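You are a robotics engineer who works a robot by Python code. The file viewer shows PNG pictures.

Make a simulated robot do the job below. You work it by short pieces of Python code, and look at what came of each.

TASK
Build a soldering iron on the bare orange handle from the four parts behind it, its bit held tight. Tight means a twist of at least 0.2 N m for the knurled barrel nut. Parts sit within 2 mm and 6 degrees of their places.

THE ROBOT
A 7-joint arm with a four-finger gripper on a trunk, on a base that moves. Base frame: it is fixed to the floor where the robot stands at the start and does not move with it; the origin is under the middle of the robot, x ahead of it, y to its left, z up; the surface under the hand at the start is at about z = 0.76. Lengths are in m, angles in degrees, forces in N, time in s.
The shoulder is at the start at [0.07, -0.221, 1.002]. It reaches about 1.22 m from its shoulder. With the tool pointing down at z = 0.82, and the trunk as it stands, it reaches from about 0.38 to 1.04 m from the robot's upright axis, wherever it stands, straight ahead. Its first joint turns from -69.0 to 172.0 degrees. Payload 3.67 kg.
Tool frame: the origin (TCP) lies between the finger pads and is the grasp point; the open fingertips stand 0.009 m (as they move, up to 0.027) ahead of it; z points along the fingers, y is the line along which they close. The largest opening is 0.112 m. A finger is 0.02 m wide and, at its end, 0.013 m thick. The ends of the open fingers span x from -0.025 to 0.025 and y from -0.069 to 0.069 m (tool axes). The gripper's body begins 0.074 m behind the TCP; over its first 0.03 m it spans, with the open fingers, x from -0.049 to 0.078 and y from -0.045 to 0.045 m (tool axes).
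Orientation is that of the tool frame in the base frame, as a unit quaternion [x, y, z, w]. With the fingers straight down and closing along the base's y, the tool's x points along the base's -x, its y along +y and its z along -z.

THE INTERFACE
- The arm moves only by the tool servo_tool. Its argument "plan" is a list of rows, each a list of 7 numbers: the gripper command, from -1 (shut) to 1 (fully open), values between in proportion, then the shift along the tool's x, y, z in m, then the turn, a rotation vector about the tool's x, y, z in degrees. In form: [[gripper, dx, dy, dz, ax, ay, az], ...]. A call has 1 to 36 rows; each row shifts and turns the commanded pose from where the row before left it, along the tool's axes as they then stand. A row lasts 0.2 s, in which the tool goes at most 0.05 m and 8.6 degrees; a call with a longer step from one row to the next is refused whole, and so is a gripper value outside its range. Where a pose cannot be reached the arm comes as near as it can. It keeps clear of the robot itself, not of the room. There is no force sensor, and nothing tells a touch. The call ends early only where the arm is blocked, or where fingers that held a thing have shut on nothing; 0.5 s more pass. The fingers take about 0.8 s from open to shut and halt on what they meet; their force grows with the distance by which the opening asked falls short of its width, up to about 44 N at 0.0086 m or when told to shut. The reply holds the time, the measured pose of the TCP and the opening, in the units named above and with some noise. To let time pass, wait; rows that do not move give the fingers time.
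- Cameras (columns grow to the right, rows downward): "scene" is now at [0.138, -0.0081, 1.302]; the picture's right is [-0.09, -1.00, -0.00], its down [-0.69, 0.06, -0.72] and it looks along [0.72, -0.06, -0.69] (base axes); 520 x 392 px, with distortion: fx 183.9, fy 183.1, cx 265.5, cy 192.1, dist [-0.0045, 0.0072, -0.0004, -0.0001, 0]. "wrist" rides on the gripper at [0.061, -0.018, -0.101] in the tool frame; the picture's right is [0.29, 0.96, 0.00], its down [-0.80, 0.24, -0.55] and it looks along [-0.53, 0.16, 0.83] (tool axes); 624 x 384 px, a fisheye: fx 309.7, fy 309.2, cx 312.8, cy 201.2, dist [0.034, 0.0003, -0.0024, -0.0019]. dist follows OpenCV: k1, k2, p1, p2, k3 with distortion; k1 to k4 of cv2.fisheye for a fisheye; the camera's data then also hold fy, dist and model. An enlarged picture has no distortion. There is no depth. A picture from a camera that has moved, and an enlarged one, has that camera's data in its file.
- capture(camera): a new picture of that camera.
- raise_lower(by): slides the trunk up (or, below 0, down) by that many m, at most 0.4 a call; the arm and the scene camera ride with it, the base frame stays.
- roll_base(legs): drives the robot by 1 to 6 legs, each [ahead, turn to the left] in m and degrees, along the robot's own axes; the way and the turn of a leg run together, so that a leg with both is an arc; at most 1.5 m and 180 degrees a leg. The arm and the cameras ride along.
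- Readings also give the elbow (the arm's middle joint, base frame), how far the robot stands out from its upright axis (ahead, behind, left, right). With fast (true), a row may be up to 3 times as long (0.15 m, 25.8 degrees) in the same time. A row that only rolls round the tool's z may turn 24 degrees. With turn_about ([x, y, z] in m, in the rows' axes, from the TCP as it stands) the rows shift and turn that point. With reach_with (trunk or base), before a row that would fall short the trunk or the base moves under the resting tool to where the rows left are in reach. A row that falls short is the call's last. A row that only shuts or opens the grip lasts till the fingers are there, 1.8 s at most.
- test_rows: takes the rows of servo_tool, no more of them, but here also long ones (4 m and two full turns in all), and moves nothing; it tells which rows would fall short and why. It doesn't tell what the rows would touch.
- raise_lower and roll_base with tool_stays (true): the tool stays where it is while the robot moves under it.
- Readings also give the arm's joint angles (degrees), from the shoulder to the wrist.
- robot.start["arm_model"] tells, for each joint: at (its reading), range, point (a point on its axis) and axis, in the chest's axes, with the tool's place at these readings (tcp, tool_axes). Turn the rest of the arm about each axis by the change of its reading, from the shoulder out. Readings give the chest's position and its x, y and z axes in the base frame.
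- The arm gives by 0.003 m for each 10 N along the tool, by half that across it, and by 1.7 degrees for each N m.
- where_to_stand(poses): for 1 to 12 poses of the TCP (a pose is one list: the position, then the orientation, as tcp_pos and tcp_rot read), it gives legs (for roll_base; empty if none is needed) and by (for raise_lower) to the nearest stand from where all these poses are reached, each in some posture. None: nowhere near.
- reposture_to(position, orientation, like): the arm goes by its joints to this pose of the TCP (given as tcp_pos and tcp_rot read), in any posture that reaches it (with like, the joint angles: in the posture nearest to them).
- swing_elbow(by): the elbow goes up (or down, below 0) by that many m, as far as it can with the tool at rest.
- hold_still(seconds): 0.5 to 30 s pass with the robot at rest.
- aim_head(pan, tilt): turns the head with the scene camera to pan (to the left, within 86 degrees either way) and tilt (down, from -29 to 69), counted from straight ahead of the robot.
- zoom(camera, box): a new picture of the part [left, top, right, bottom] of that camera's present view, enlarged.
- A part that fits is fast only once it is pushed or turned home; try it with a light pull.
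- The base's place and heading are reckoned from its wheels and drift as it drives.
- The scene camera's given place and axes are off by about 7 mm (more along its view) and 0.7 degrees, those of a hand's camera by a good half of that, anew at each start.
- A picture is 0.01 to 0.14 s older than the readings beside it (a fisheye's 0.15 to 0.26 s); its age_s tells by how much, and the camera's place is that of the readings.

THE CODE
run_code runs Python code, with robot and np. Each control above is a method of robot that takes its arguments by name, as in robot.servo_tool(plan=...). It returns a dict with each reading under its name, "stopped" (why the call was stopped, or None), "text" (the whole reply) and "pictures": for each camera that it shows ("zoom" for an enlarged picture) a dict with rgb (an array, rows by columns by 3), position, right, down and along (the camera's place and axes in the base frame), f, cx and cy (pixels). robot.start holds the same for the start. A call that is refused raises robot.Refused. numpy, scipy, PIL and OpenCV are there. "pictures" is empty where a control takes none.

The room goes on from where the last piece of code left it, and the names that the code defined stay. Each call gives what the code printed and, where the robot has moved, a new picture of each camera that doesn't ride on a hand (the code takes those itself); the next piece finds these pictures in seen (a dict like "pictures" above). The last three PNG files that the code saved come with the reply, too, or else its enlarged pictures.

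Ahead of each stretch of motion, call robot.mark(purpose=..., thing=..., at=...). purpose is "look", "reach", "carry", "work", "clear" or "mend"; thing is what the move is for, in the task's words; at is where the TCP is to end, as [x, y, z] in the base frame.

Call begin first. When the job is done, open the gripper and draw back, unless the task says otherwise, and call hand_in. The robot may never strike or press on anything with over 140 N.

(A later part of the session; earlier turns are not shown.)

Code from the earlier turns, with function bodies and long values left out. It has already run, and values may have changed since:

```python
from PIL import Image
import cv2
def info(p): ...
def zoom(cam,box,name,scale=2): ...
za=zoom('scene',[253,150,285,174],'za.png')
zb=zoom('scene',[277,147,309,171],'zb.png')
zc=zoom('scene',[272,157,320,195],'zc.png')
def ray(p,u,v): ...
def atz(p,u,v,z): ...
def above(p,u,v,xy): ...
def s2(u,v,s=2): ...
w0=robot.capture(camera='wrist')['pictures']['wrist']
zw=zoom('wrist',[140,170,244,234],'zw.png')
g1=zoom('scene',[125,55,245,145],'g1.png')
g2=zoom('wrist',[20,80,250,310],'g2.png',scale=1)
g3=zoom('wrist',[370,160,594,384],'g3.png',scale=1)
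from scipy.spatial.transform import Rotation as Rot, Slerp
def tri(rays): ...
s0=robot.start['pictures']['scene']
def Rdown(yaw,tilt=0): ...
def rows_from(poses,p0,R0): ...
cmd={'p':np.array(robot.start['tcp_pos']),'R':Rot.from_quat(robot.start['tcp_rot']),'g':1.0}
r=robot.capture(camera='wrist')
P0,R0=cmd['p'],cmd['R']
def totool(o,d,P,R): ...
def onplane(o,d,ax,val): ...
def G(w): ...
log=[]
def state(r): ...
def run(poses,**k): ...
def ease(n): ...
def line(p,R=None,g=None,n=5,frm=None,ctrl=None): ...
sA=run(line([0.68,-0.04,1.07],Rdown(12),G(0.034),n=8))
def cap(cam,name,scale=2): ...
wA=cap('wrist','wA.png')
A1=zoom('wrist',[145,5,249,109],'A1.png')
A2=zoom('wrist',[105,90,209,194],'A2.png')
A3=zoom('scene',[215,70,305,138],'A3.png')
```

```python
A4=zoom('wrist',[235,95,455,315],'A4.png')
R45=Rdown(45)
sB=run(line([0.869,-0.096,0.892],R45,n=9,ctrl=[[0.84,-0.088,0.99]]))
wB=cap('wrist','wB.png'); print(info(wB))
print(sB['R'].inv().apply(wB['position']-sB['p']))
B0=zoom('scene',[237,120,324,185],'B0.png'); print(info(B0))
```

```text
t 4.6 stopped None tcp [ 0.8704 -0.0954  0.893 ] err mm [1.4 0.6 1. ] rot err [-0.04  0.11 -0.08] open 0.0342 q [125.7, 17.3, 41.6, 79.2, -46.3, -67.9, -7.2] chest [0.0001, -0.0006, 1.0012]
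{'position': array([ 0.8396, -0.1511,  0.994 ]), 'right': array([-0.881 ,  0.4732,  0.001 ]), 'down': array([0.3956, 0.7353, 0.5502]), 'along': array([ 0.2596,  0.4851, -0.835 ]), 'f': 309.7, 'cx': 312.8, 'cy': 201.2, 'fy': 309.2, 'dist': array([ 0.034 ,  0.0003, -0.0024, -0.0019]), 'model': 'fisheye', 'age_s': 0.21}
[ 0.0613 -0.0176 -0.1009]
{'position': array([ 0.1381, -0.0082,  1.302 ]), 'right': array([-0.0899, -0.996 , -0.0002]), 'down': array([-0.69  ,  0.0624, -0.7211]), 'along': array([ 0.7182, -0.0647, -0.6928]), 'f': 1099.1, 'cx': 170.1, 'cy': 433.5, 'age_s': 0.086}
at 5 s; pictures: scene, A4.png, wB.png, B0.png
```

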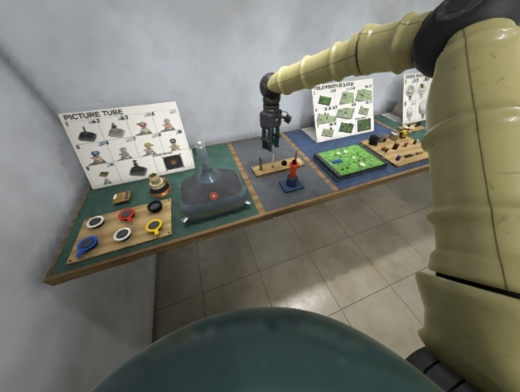

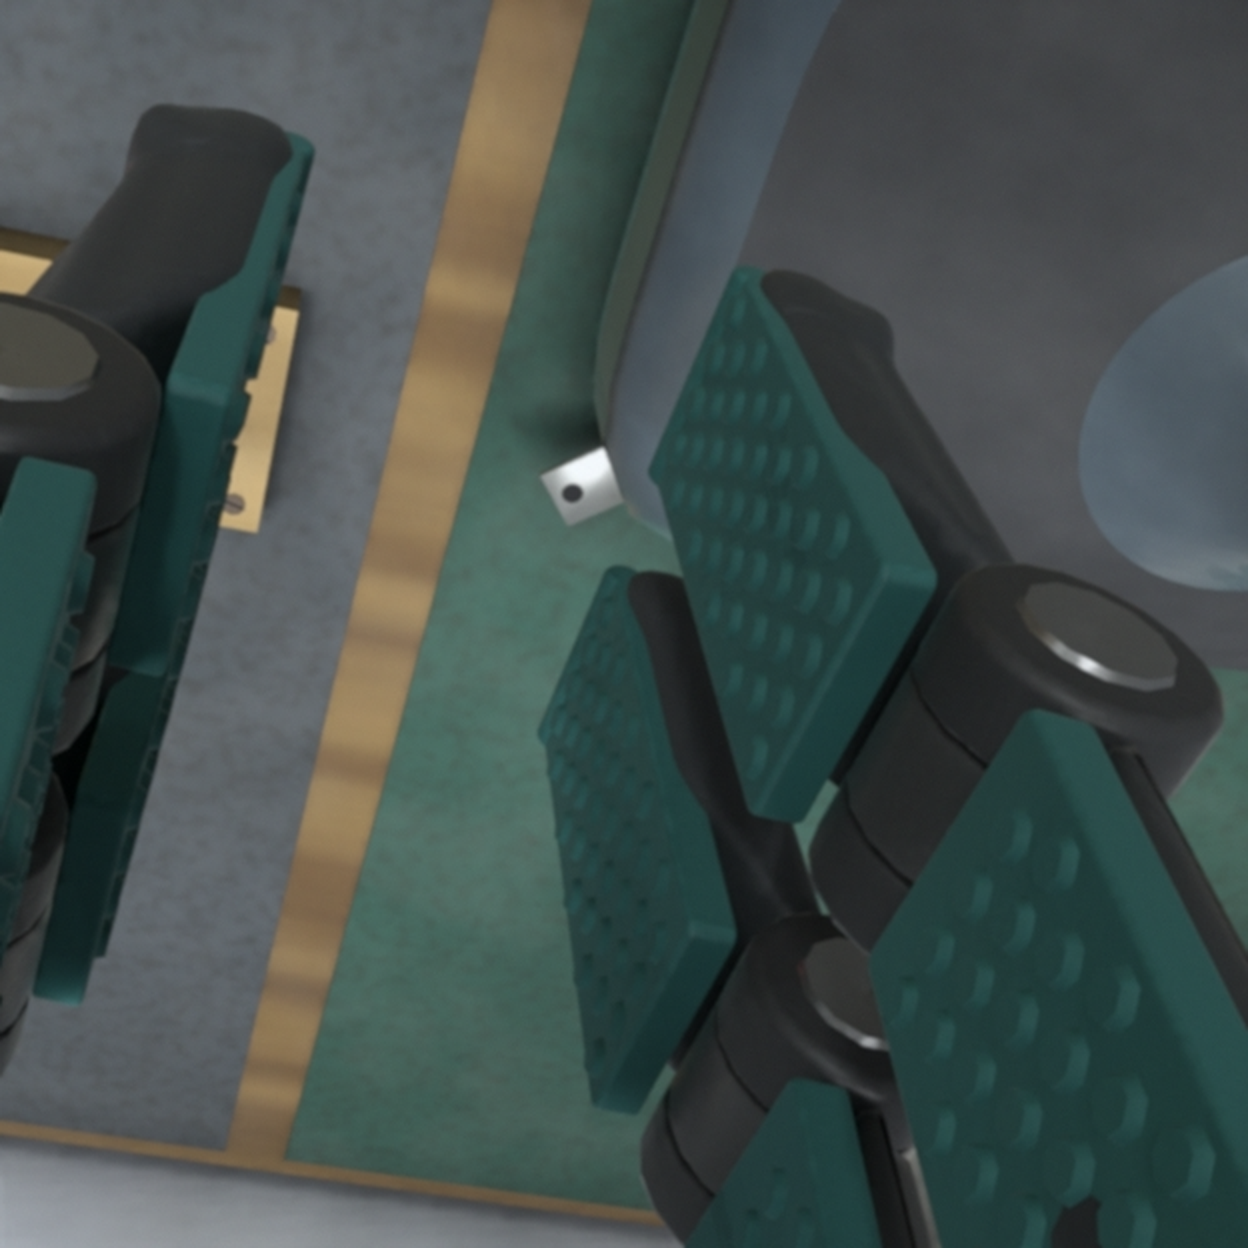

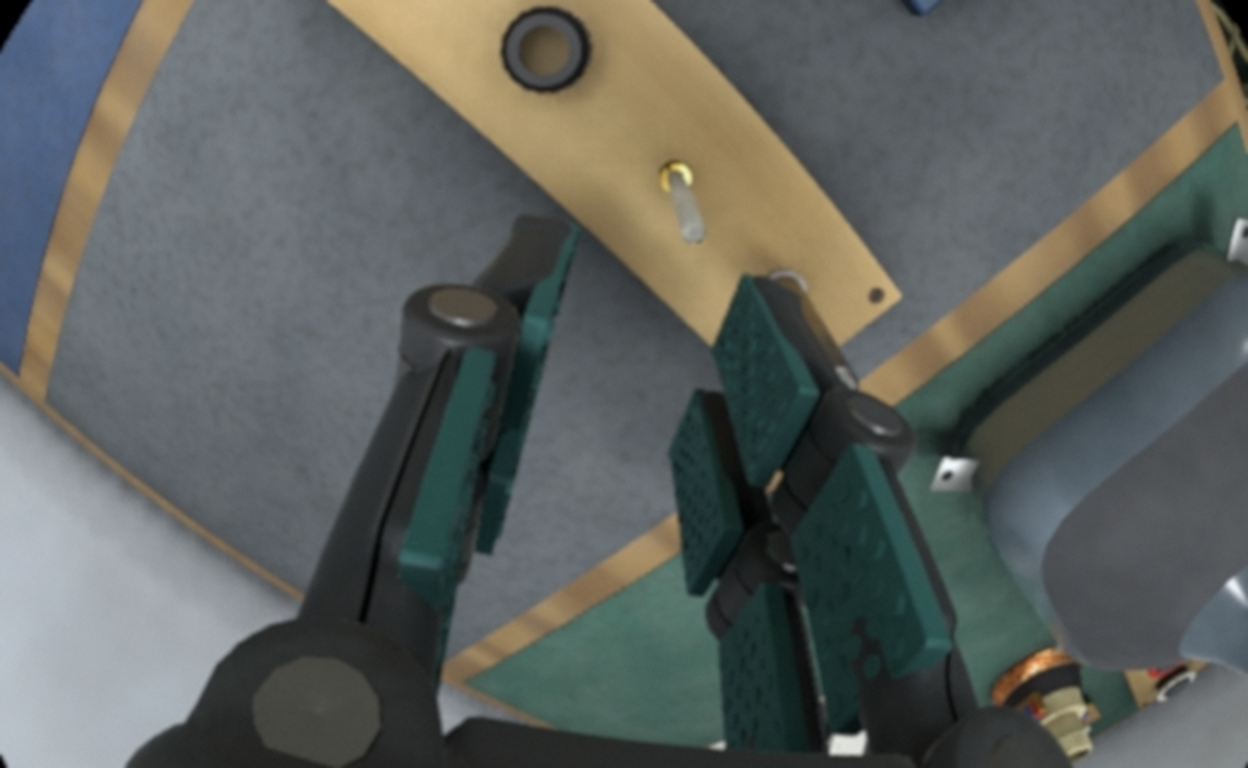

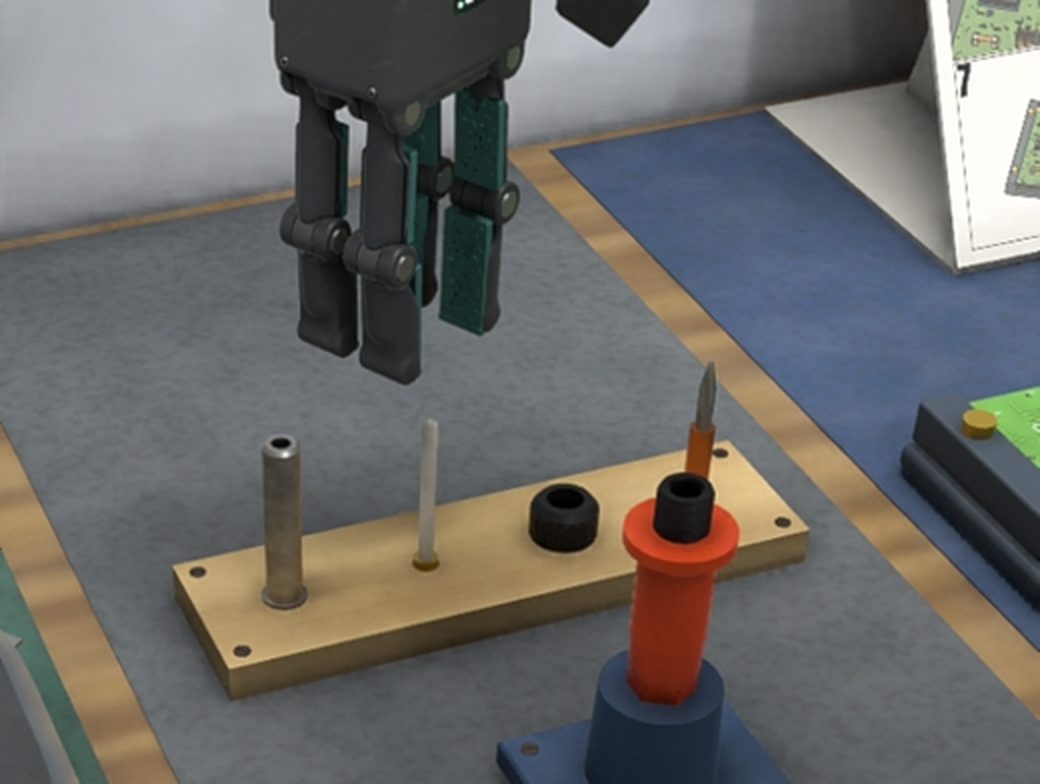

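```python
B1=zoom('wrist',[240,0,370,130],'B1.png')
B2=zoom('wrist',[375,125,505,255],'B2.png')
B3=zoom('scene',[255,122,295,152],'B3.png')
am=robot.start['arm_model']
def fk(q,chest=np.zeros(3)):
    R=Rot.identity();t=np.zeros(3)
    for qi,a0,pt,ax in zip(q,am['at'],am['point'],am['axis']):
        ax=np.array(ax)/np.linalg.norm(ax);Ri=Rot.from_rotvec(ax*np.radians(qi-a0));ti=np.array(pt)-Ri.apply(pt)
        t=R.apply(ti)+t;R=R*Ri
    return R.apply(am['tcp'])+t+chest,R*Rot.from_matrix(np.array(am['tool_axes']).T)
def camR(p): return Rot.from_matrix(np.array([p['right'],p['down'],p['along']]).T)
s00=dict(p=P0,R=R0,cp=P0,cR=R0,q=np.array(am['at']),chest=np.array(robot.start['chest position']))
for s,w in [(s00,w0),(sA,wA),(sB,wB)]:
    pf,Rf=fk(s['q'],s['chest'])
    for nm,p,R in [('cmd',s['cp'],s['cR']),('read',s['p'],s['R']),('fk',pf,Rf)]:
        print(nm,p,R.inv().apply(w['position']-p),(R.inv()*camR(w)).as_euler('xyz',degrees=True))
```

```text
cmd [0.5266 0.1107 1.1399] [ 0.0617 -0.0165 -0.1031] [-33.6379  -0.0722  73.2521]
read [0.5266 0.1107 1.1399] [ 0.0617 -0.0165 -0.1031] [-33.6379  -0.0722  73.2521]
fk [0.5261 0.1106 1.1399] [ 0.0612 -0.0166 -0.1031] [-33.6528   0.037   73.2807]
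cmd [ 0.68 -0.04  1.07] [ 0.0617 -0.0184 -0.1039] [-33.7682  -0.0828  73.346 ]
read [ 0.68   -0.0405  1.0709] [ 0.0614 -0.0179 -0.1031] [-33.6625  -0.0387  73.3939]
fk [ 0.6801 -0.0403  1.0704] [ 0.0612 -0.0183 -0.1037] [-33.5766   0.0535  73.2819]
cmd [ 0.869 -0.096  0.892] [ 0.0598 -0.0182 -0.102 ] [-33.3822   0.0579  73.2416]
read [ 0.8704 -0.0954  0.893 ] [ 0.0613 -0.0176 -0.1009] [-33.4709  -0.0147  73.1639]
fk [ 0.8694 -0.0968  0.8931] [ 0.0598 -0.0174 -0.1007] [-33.5473   0.0038  73.2326]
at 5 s; pictures: B1.png, B2.png, B3.png
```

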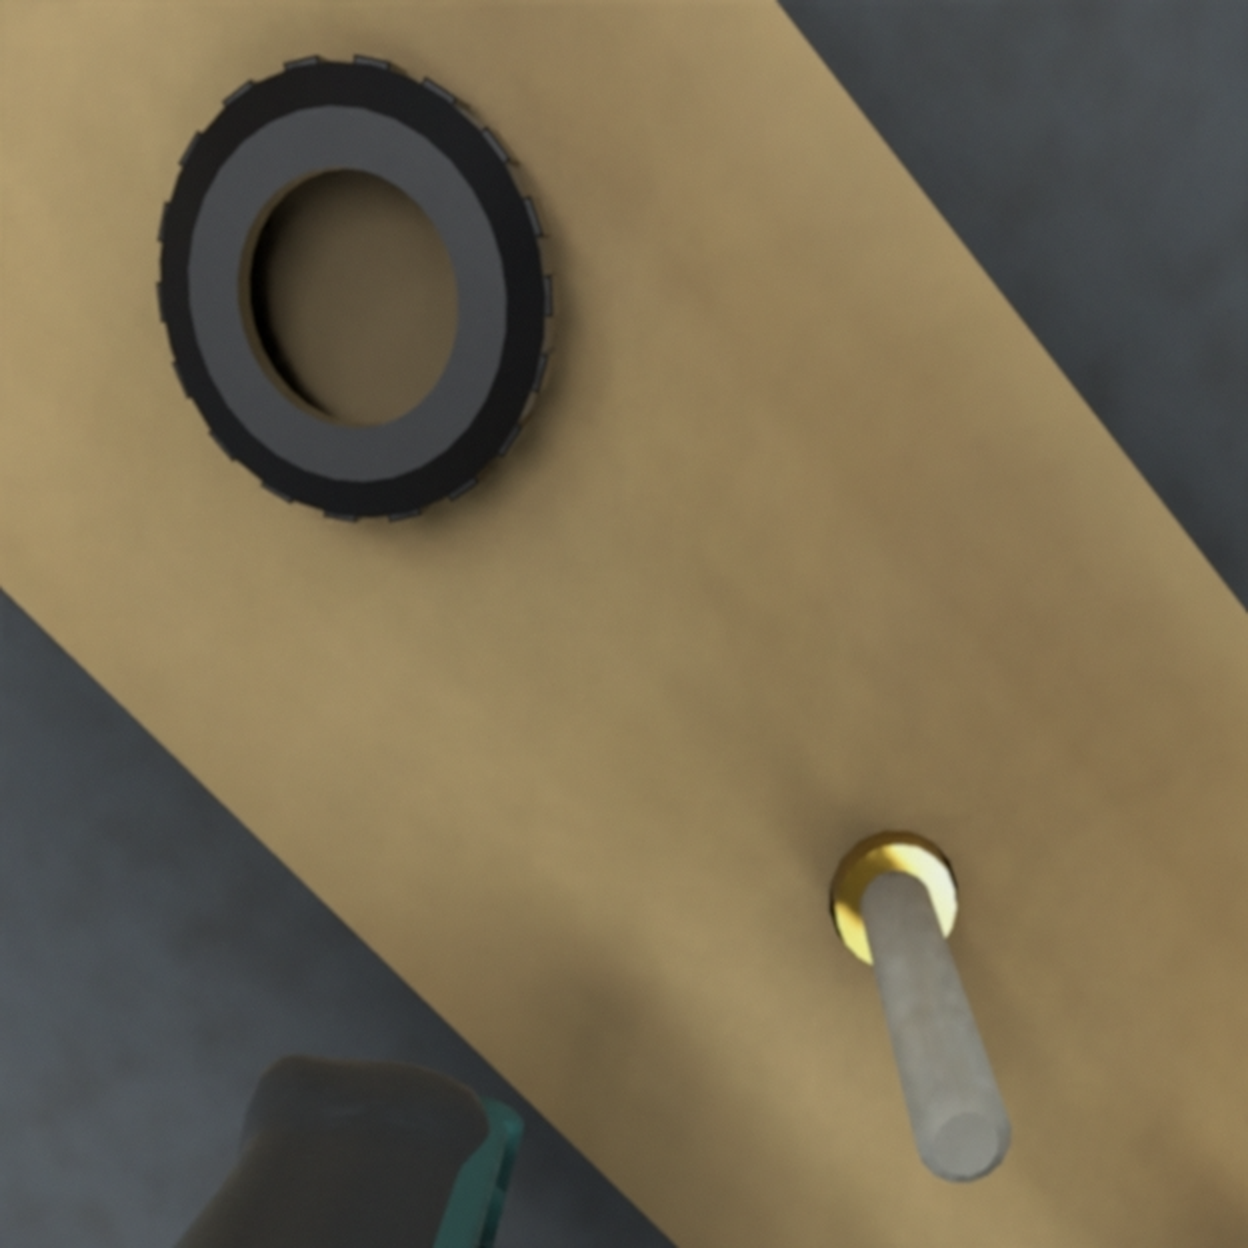

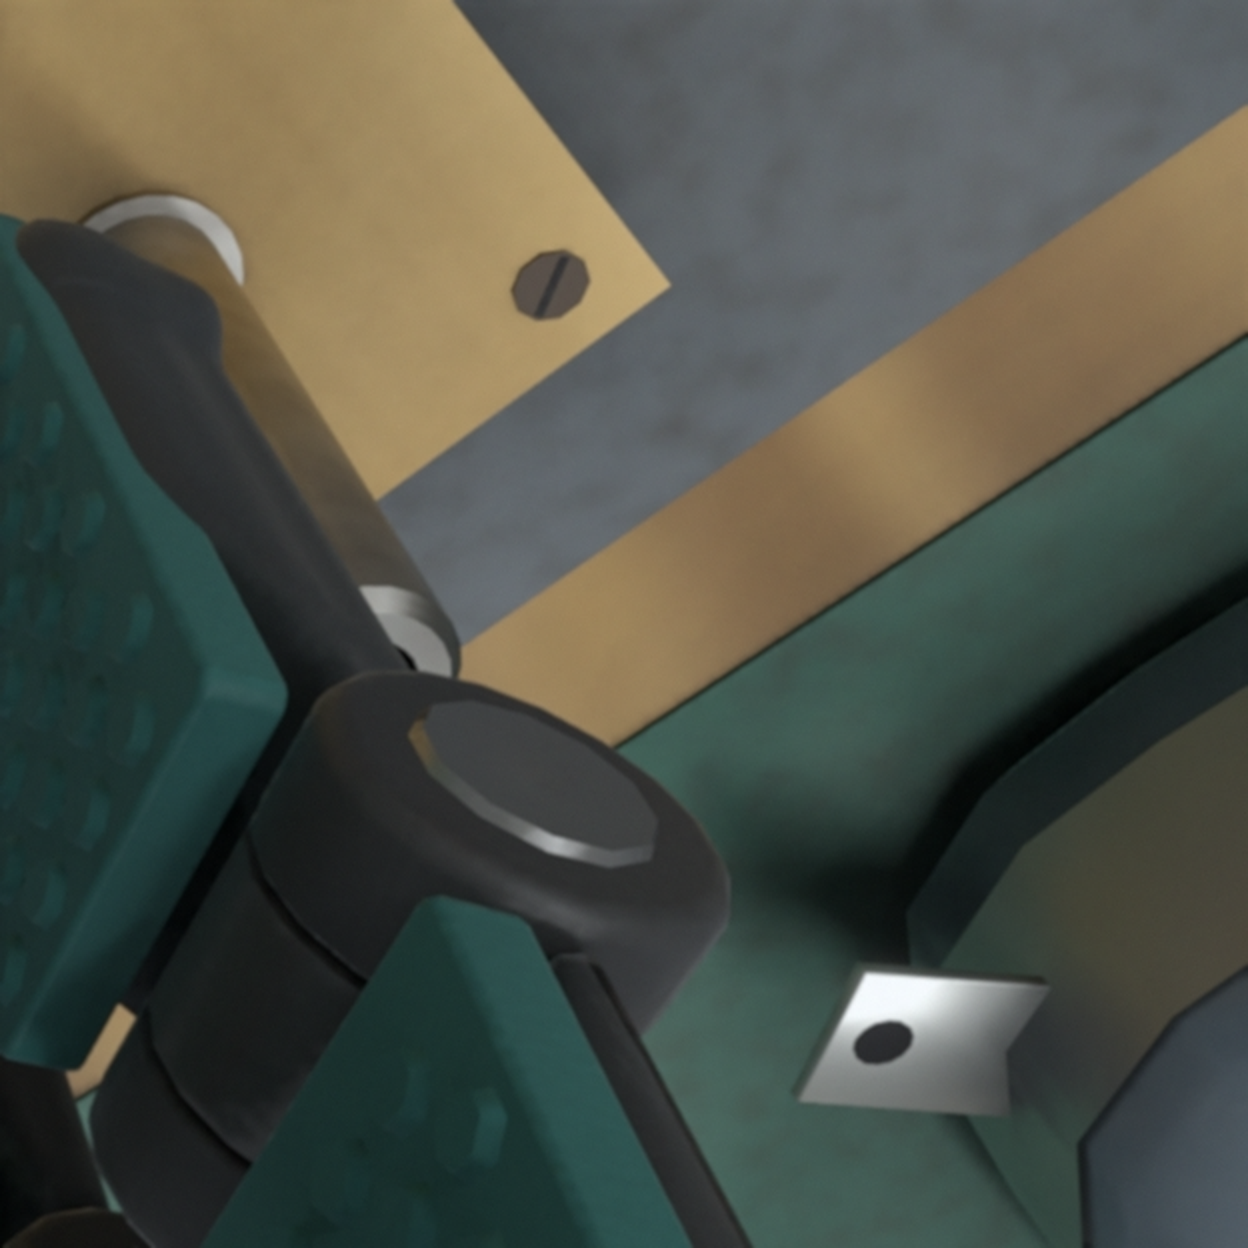

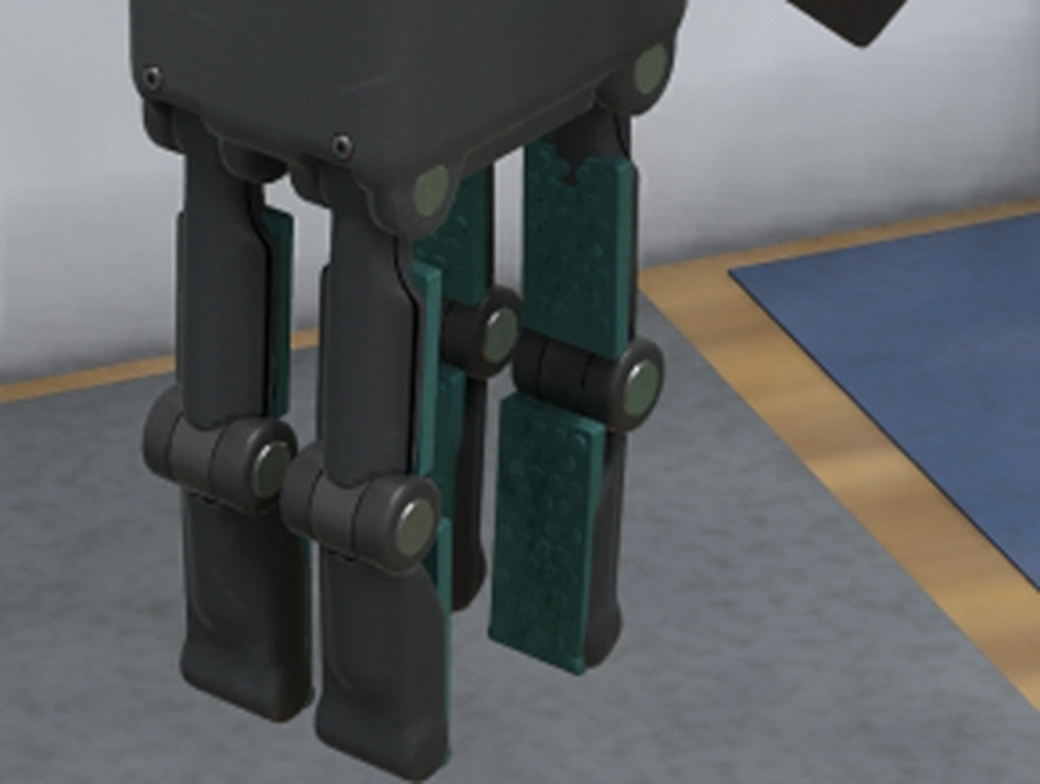

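```python
from scipy.optimize import least_squares
ST={'0':dict(s00,w=w0),'A':dict(sA,w=wA),'B':dict(sB,w=wB)}
OBS=[]  # station, cam, pic, uv, point
def ob(st,cam,pic,scale,d):
    for k,uv in d.items(): OBS.append((st,cam,pic,s2(*uv,scale),k))
ob('0','s',za,2,{'bFL':(157,769),'bBL':(41,564),'slv':(257,229),'htop':(644,177),'hplug':(634,523)})
ob('0','s',zb,2,{'bFR':(815,527),'cFR':(885,548),'nip':(565,440),'nut':(251,466),'tip':(630,111)})
ob('0','s',zc,2,{'sBL':(220,519),'sFL':(326,676),'sFR':(638,591),'bFR':(654,131)})
ob('B','s',B0,2,{'bFL':(243,651),'bBL':(198,572),'bFR':(783,522),'cFL':(231,672),'cBL':(173,567)})
ob('0','w',zw,2,{'bFL':(728,517),'bBL':(790,773),'cFL':(768,477),'cBL':(845,809),'slv':(444,900)})
ob('A','w',A1,2,{'sBL':(1041,942),'sFL':(1063,540),'sFR':(513,403),'nip':(394,823)})
ob('A','w',A2,2,{'bFR':(322,469),'cFR':(256,404),'nut':(893,790),'tip':(284,863)})
ob('A','w',A4,2,{'bBL':(234,503),'cFL':(299,310),'cBL':(258,532),'ear':(572,493)})
ob('B','w',B1,2,{'nut':(350,302),'htop':(965,1145),'hplug':(895,905)})
ob('B','w',B2,2,{'bFL':(551,285),'cFL':(671,286),'ear':(884,1042)})
# tool points: (name, sx, sy)
ob('0','s',g1,2,{('hb',1,1):(286,241),('hb',1,-1):(582,234),('ho',1,1):(156,450),('ho',1,-1):(826,427)})
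ob('0','w',g3,1,{('ho',1,1):(373,255)}); ob('0','w',g2,1,{('ho',1,-1):(206,223)})
ob('A','s',A3,2,{('hb',1,1):(421,307),('hb',1,-1):(657,284),('hm',1,1):(424,555),('hm',1,-1):(661,524)})
ob('B','s',B3,2,{('hb',1,1):(431,190),('hb',1,-1):(650,68),('hm',1,1):(416,528),('hm',1,-1):(644,389),('po',1,-1):(578,675),('pi',1,-1):(489,636)})
ob('A','w',wA,2,{('hb',1,-1):(317,704),('hm',1,-1):(463,305)})
ob('A','w',A4,2,{('hm',1,1):(1099,630),('po',1,1):(738,268),('pi',1,1):(649,470),('pi',-1,1):(610,568),('po',-1,1):(537,735),('po',1,-1):(315,148)})
ob('B','w',B2,2,{('hm',1,1):(540,773)})
c_nom=np.array([0.061,-0.018,-0.102]); R_nom=Rot.from_euler('xyz',[-33.6,0,73.27],degrees=True)
def camdir(pic,uv):
    o,d=ray(pic,*uv); return camR(pic).inv().apply(d)
TP0={'hb':[.026,.026,-.083],'ho':[.026,.07,-.045],'hm':[.026,.03,-.025],'po':[.025,.017,.027],'pi':[.005,.017,.027]}
CAL={}
def BA(verbose=True):
    sn=list(ST); wn=sorted({o[4] for o in OBS if isinstance(o[4],str)}); tn=sorted({o[4][0] for o in OBS if not isinstance(o[4],str)})
    W0=[]
    for n in wn:
        rs=[ray(o[2],*o[3]) for o in OBS if o[4]==n]; W0.append(tri(rs)[0])
    x0=np.concatenate([np.zeros(18+6*len(sn)),np.ravel(W0),np.ravel([TP0[n] for n in tn])])
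    dirs=[camdir(o[2],o[3]) for o in OBS]
    sR=[camR(o[2]).as_matrix() for o in OBS]
    fks={n:fk(ST[n]['q'],ST[n]['chest']) for n in sn}
    wR={n:camR(ST[n]['w']) for n in sn}
    def unpack(x):
        c=c_nom+x[0:3];Rc=R_nom*Rot.from_rotvec(x[3:6]);ds=x[6:9];Rs=Rot.from_rotvec(x[9:12])
        cr=c_nom+x[12:15];Rr=R_nom*Rot.from_rotvec(x[15:18])
        k=18;S={}
        for n in sn: S[n]=(ST[n]['p']+x[k:k+3],Rot.from_rotvec(x[k+3:k+6])*ST[n]['R']);k+=6
        W={}
        for n in wn: W[n]=x[k:k+3];k+=3
        Tt={}
        for n in tn: Tt[n]=x[k:k+3];k+=3
        return c,Rc,ds,Rs,cr,Rr,S,W,Tt
    def res(x,show=False):
        c,Rc,ds,Rs,cr,Rr,S,W,Tt=unpack(x)
        out=[x[0:3]/0.003,x[3:6]/np.radians(0.35),x[6:9]/0.006,x[9:12]/np.radians(0.6),x[12:15]/0.001,x[15:18]/np.radians(.2)]
        for i,n in enumerate(sn):
            p,R=S[n];k=18+6*i
            out+=[x[k:k+3]/0.0005,x[k+3:k+6]/np.radians(0.1)]
            out+=[(p+R.apply(cr)-ST[n]['w']['position'])/0.0006,(R*Rr*wR[n].inv()).as_rotvec()/np.radians(0.1)]
            out+=[(p-fks[n][0])/0.0008,(R*fks[n][1].inv()).as_rotvec()/np.radians(0.1)]
        SM={n:S[n][1].as_matrix() for n in sn};Rcm=Rc.as_matrix();Rsm=Rs.as_matrix()
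        for o,d,Rp in zip(OBS,dirs,sR):
            p=S[o[0]][0];R=SM[o[0]]
            X=W[o[4]] if isinstance(o[4],str) else p+R@(Tt[o[4][0]]*[o[4][1],o[4][2],1])
            if o[1]=='w': C=p+R@c;M=R@Rcm
            else: C=o[2]['position']+ds;M=Rp@Rsm
            v=M.T@(X-C);L=np.linalg.norm(v);e=(v/L-d)*L
            sg=0.0002 if isinstance(o[4],str) else 0.0003
            out.append(e/sg)
            if show and np.linalg.norm(e)>0.0004: print('  res',o[0],o[1],o[4],np.round(e*1e3,2))
        out.append(np.array([W['bFL'][2]-W['bBL'][2],W['bFL'][2]-W['bFR'][2],W['sFL'][2]-W['sBL'][2],W['sFL'][2]-W['sFR'][2]])/0.0001)
        out.append(((W['sBL']+W['sFR'])/2-W['nip'])[:2]/0.0002)
        return np.concatenate(out)
    sol=least_squares(res,x0,x_scale=0.001,loss='soft_l1',f_scale=2.0)
    c,Rc,ds,Rs,cr,Rr,S,W,Tt=unpack(sol.x);res(sol.x,verbose)
    CAL.update(c=c,Rc=Rc,ds=ds,Rs=Rs,cr=cr,Rr=Rr,S=S,W=W,T=Tt)
    if verbose:
        sd=np.sqrt(np.diag(np.linalg.inv(sol.jac.T@sol.jac)))
        print('cost',sol.cost,'cam',c,sd[:3],np.degrees(sol.x[3:6]),'scene',ds,sd[6:9],np.degrees(sol.x[9:12]))
        for n in sn: print(n,S[n][0],'vs cmd',np.round((S[n][0]-ST[n]['cp'])*1e3,1),(S[n][1]*ST[n]['cR'].inv()).as_rotvec(degrees=True))
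        k=18+6*len(sn)
        for n in wn: print(n,W[n],sd[k:k+3]);k+=3
        for n in tn: print(n,Tt[n])
BA()
p,R=CAL['S']['B']
for n in ['htop','hplug']: print(n,R.inv().apply(CAL['W'][n]-p))
```

```text
res B s cFL [-0.57 -0.58 -0.08]
  res A s ('hm', 1, -1) [0.08 0.4  0.16]
cost 32.668473386418796 cam [ 0.064  -0.0195 -0.1008] [0.0004 0.0002 0.0028] [ 0.0186 -0.1576  0.1097] scene [-0.0035 -0.0031  0.0045] [0.0013 0.0009 0.0029] [-0.2061 -0.2587 -0.0728]
0 [0.5263 0.111  1.1402] vs cmd [-0.3  0.3  0.3] [-0.1081 -0.0465  0.0114]
A [ 0.6803 -0.0403  1.0708] vs cmd [ 0.3 -0.3  0.8] [ 0.0652 -0.1813 -0.0134]
B [ 0.87   -0.096   0.8927] vs cmd [ 1.  -0.   0.7] [-0.1326  0.1447 -0.0123]
bBL [ 0.8478 -0.0144  0.7824] [0.0006 0.0004 0.0029]
bFL [ 0.796  -0.0294  0.7824] [0.0005 0.0004 0.0029]
bFR [ 0.8609 -0.2542  0.7824] [0.0007 0.0006 0.0029]
cBL [ 0.8537 -0.0044  0.7815] [0.0007 0.0004 0.003 ]
cFL [ 0.7861 -0.0238  0.7814] [0.0005 0.0004 0.0029]
cFR [ 0.8562 -0.2645  0.7811] [0.0009 0.0007 0.0029]
ear [0.7914 0.0627 0.7983] [0.0005 0.0005 0.0029]
hplug [ 0.8463 -0.1057  0.7854] [0.0005 0.0005 0.0029]
htop [ 0.8464 -0.1054  0.8474] [0.0005 0.0005 0.0029]
nip [ 0.7202 -0.1733  0.8992] [0.0006 0.0005 0.0029]
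nut [ 0.8616 -0.1634  0.7989] [0.0005 0.0005 0.0029]
sBL [ 0.7353 -0.1314  0.7781] [0.0006 0.0005 0.0029]
sFL [ 0.6852 -0.1458  0.7781] [0.0006 0.0005 0.0029]
sFR [ 0.7051 -0.215   0.778 ] [0.0006 0.0006 0.0029]
slv [ 0.8286 -0.0477  0.8533] [0.0009 0.0004 0.003 ]
tip [ 0.8803 -0.2211  0.8471] [0.0009 0.0006 0.0029]
hb [ 0.0265  0.0281 -0.0843]
hm [ 0.0267  0.0304 -0.0288]
ho [ 0.0267  0.0692 -0.0469]
pi [0.0052 0.0178 0.0203]
po [0.025  0.0176 0.0201]
htop [0.0232 0.01   0.0454]
hplug [0.0232 0.0099 0.1074]
at 5 s; pictures: none, as the robot has not moved
```

```python
W=CAL['W']
off=np.array([0.0008,0,0.0007])
hx=(W['htop']+W['hplug'])/2
tgt=np.array([hx[0],hx[1],0.843])-R45.apply([0.015,0,0])
robot.mark(purpose='reach',thing='ceramic heater',at=tgt.tolist())
sC=run(line(tgt-off,R45,G(0.02),n=6,ctrl=[tgt-off+[0,0,0.035]]))
wC=cap('wrist','wC.png')
C1=zoom('wrist',[270,60,400,190],'C1.png')
C2=zoom('scene',[250,140,298,176],'C2.png')
```

```text
t 6.2 stopped None tcp [ 0.8553 -0.0952  0.8441] err mm [-0.9 -0.2  1.8] rot err [-0.09  0.21 -0.08] open 0.0201 q [124.3, 17.1, 39.6, 82.7, -47.4, -63.0, -5.4] chest [0.0003, -0.0007, 1.0012]
at 6 s; pictures: scene, wC.png, C1.png, C2.png
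```

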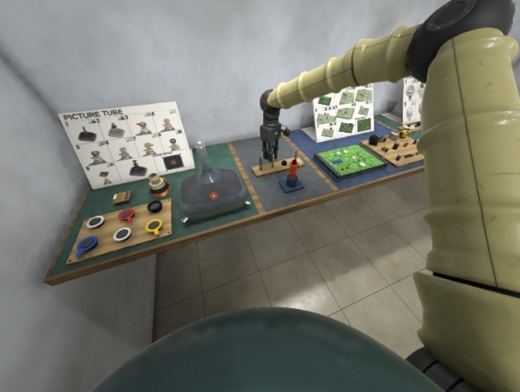

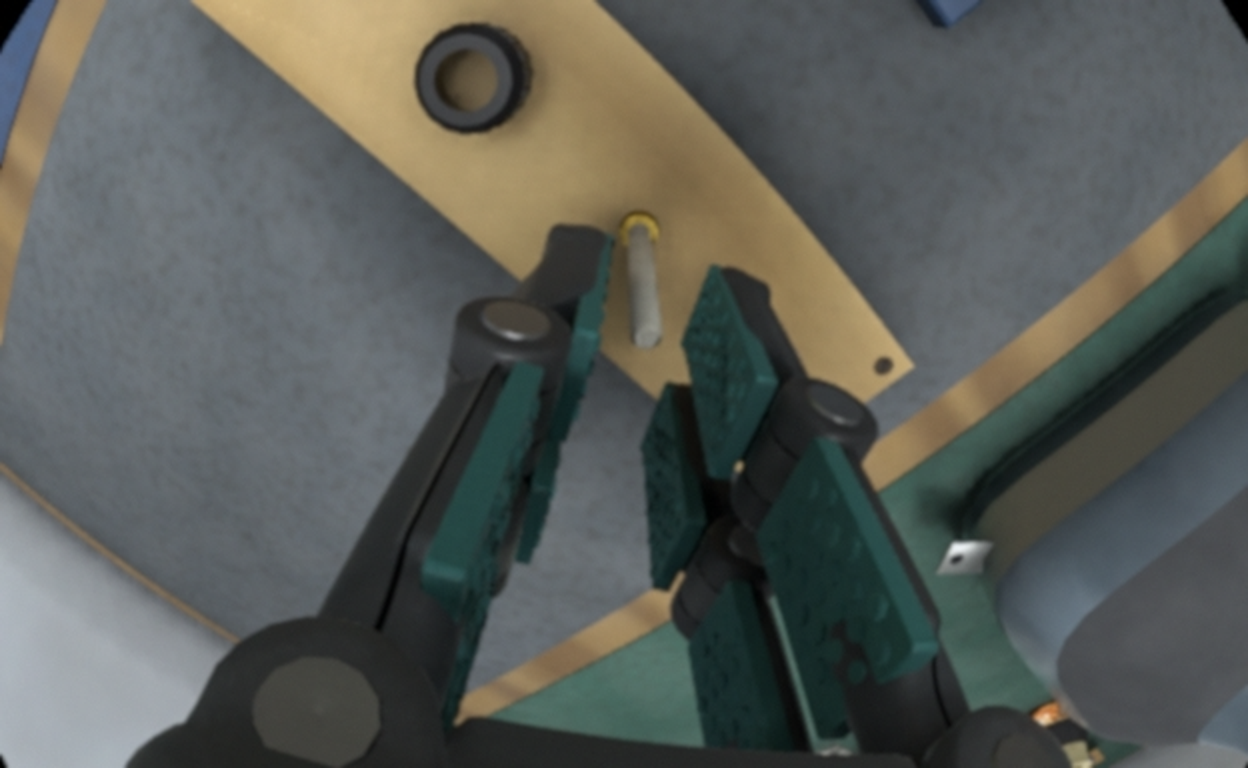

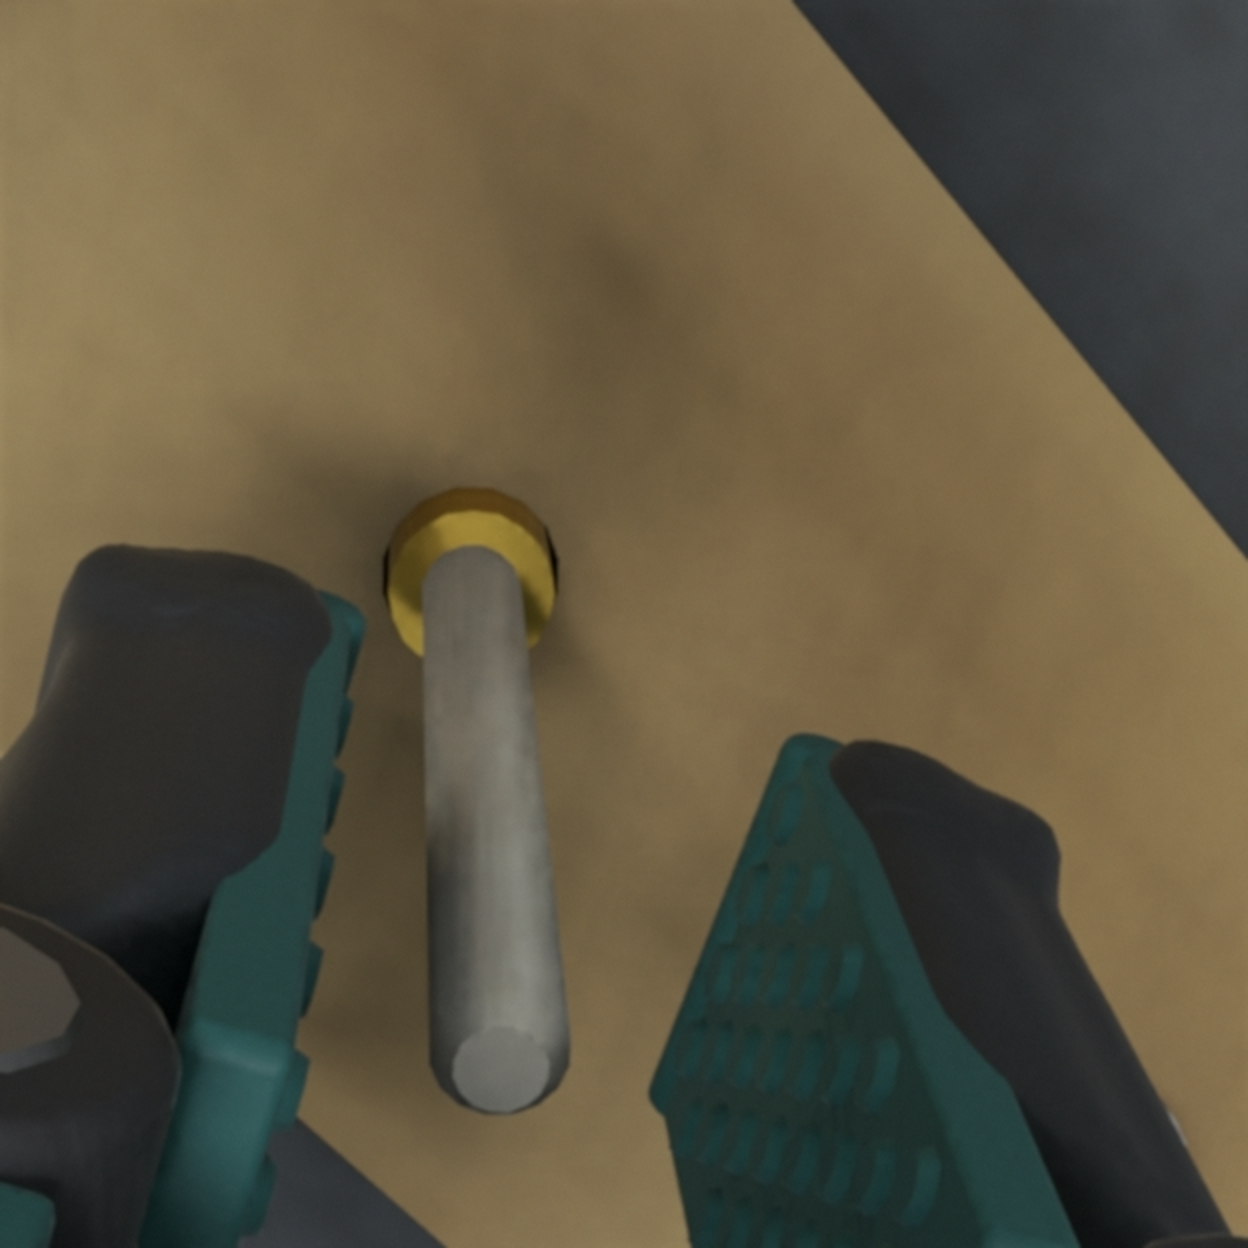

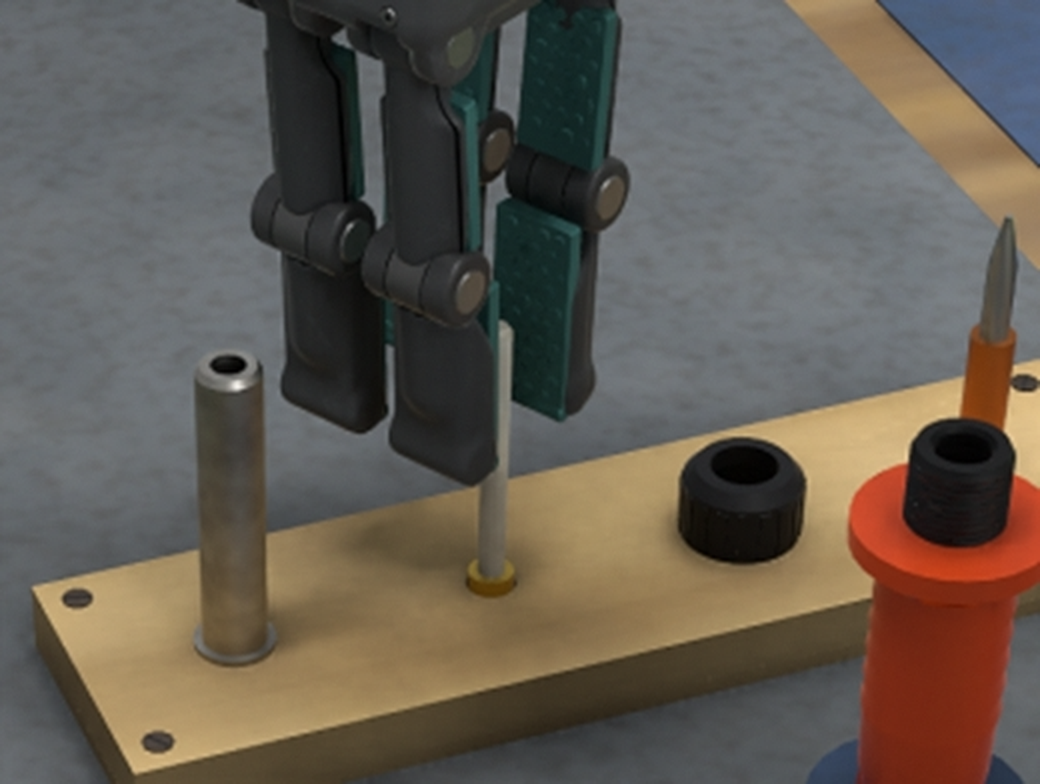

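```python
ST['C']=dict(sC,w=wC)
ob('C','w',C1,2,{'htop':(500,1069),'hplug':(472,588),('po2',1,1):(790,733),('pi2',1,1):(648,1096),('po2',1,-1):(367,610)})
ob('C','w',wC,2,{'bFL':(883,366),'nut':(467,82),'ear':(957,559),('hm2',1,-1):(516,319),('hm2',1,1):(835,403)})
ob('C','s',C2,2,{('hb',1,1):(461,47),('hm2',1,1):(470,291),('hm2',1,-1):(612,196),('po2',1,-1):(561,421),'bFL':(157,742),'bBL':(77,598),'slv':(228,365)})
TP0.update(po2=[.025,.01,.02],pi2=[.005,.01,.02],hm2=[.026,.023,-.029])
BA()
p,R=CAL['S']['C']
for n in ['htop','hplug']: print(n,R.inv().apply(CAL['W'][n]-p))
```

```text
res B s cFL [-0.66 -0.54 -0.08]
  res B s ('hb', 1, 1) [-0.12  0.39  0.14]
  res B s ('hb', 1, -1) [0.19 0.37 0.12]
  res C w ('po2', 1, -1) [-0.32 -0.33 -0.1 ]
  res C w bFL [ 0.5   0.44 -0.19]
  res C w nut [-0.48 -0.15 -0.22]
  res C w ear [ 0.04  0.39 -0.14]
  res C s ('hb', 1, 1) [ 0.11 -1.41 -0.39]
  res C s ('hm2', 1, 1) [-0.36 -0.18 -0.03]
  res C s ('po2', 1, -1) [-0.44 -0.3  -0.03]
cost 83.74338539725031 cam [ 0.0641 -0.0198 -0.1006] [0.0004 0.0002 0.0028] [ 0.0558 -0.124   0.1772] scene [-0.0045 -0.0032  0.0053] [0.0013 0.0009 0.0029] [-0.3144 -0.2337 -0.1057]
0 [0.5261 0.1112 1.1403] vs cmd [-0.5  0.5  0.4] [-0.1101 -0.0092  0.0003]
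A [ 0.6801 -0.0405  1.0706] vs cmd [ 0.1 -0.5  0.6] [ 0.0281 -0.156   0.022 ]
B [ 0.87   -0.0965  0.8917] vs cmd [ 1.  -0.5 -0.3] [-0.2045  0.1197 -0.0534]
C [ 0.8559 -0.0947  0.8446] vs cmd [-0.3  0.2  2.3] [ 0.0211  0.2081 -0.0085]
bBL [ 0.8479 -0.0147  0.7801] [0.0005 0.0004 0.0029]
bFL [ 0.7961 -0.0298  0.7801] [0.0004 0.0004 0.0029]
bFR [ 0.8612 -0.2553  0.7801] [0.0006 0.0005 0.0029]
cBL [ 0.8537 -0.0046  0.7793] [0.0006 0.0004 0.003 ]
cFL [ 0.7859 -0.0241  0.7793] [0.0004 0.0004 0.0029]
cFR [ 0.856  -0.2655  0.7792] [0.0008 0.0006 0.003 ]
ear [0.7913 0.0629 0.7956] [0.0004 0.0004 0.0029]
hplug [ 0.846  -0.1064  0.7835] [0.0004 0.0004 0.0029]
htop [ 0.8463 -0.1061  0.8455] [0.0004 0.0004 0.0029]
nip [ 0.7198 -0.174   0.898 ] [0.0005 0.0004 0.0029]
nut [ 0.8613 -0.164   0.7972] [0.0005 0.0004 0.0029]
sBL [ 0.7348 -0.132   0.7764] [0.0005 0.0004 0.0029]
sFL [ 0.6846 -0.1465  0.7764] [0.0005 0.0005 0.0029]
sFR [ 0.7046 -0.2159  0.7764] [0.0005 0.0005 0.0029]
slv [ 0.8288 -0.0482  0.8512] [0.0008 0.0004 0.003 ]
tip [ 0.8804 -0.222   0.8453] [0.0009 0.0006 0.003 ]
hb [ 0.0266  0.0282 -0.0839]
hm [ 0.0268  0.0305 -0.0283]
hm2 [ 0.0262  0.0237 -0.0265]
ho [ 0.0268  0.0694 -0.0465]
pi [0.0052 0.0178 0.0211]
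pi2 [-0.002   0.0141  0.0354]
po [0.0251 0.0176 0.0208]
po2 [0.0249 0.0105 0.0224]
htop [ 0.0148 -0.0013 -0.0009]
hplug [ 0.0151 -0.0014  0.0612]
at 6 s; pictures: none, as the robot has not moved
```

```python
wC2=cap('wrist','wC.png')
C1b=zoom('wrist',[270,60,400,190],'C1.png')
print(info(wC),info(wC2),info(C1),info(C1b),sep='\n')
def gray(p): return cv2.cvtColor(p['rgb'],cv2.COLOR_RGB2GRAY)
def track(a,b,pts,s=2):
    P=np.array([s2(*q,s) for q in pts],np.float32).reshape(-1,1,2)
    Q,_,_=cv2.calcOpticalFlowPyrLK(gray(a),gray(b),P,None,winSize=(31,31),maxLevel=2)
    return (Q-P)[:,0]
print(track(wC,wC2,[(883,366),(440,50),(957,559)]),track(C1,C1b,[(500,1100),(472,510)]))
C3=zoom('wrist',[400,160,530,290],'C3.png')
C4=zoom('wrist',[180,0,290,110],'C4.png')
C5=zoom('scene',[254,128,290,155],'C5.png')
```

```text
{'position': array([ 0.8259, -0.1509,  0.9447]), 'right': array([-0.8813,  0.4725,  0.0023]), 'down': array([0.3957, 0.7353, 0.5503]), 'along': array([ 0.2584,  0.4858, -0.835 ]), 'f': 309.7, 'cx': 312.8, 'cy': 201.2, 'fy': 309.2, 'dist': array([ 0.034 ,  0.0003, -0.0024, -0.0019]), 'model': 'fisheye', 'age_s': 0.212}
{'position': array([ 0.8259, -0.1509,  0.9447]), 'right': array([-0.8813,  0.4725,  0.0023]), 'down': array([0.3957, 0.7353, 0.5503]), 'along': array([ 0.2584,  0.4858, -0.835 ]), 'f': 309.7, 'cx': 312.8, 'cy': 201.2, 'fy': 309.2, 'dist': array([ 0.034 ,  0.0003, -0.0024, -0.0019]), 'model': 'fisheye', 'age_s': 0.212}
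{'position': array([ 0.8259, -0.1509,  0.9447]), 'right': array([-0.8813,  0.4725,  0.0023]), 'down': array([0.3957, 0.7353, 0.5503]), 'along': array([ 0.2584,  0.4858, -0.835 ]), 'f': 1344.3, 'cx': 204.3, 'cy': 672.4, 'age_s': 0.212}
{'position': array([ 0.8259, -0.1509,  0.9447]), 'right': array([-0.8813,  0.4725,  0.0023]), 'down': array([0.3957, 0.7353, 0.5503]), 'along': array([ 0.2584,  0.4858, -0.835 ]), 'f': 1344.3, 'cx': 204.3, 'cy': 672.4, 'age_s': 0.212}
[[ 0.1245  0.0728]
 [ 0.1294  0.0769]
 [ 0.0457 -0.0187]] [[ 0.6606 -0.1418]
 [ 0.4015  0.1658]]
at 6 s; pictures: C3.png, C4.png, C5.png
```

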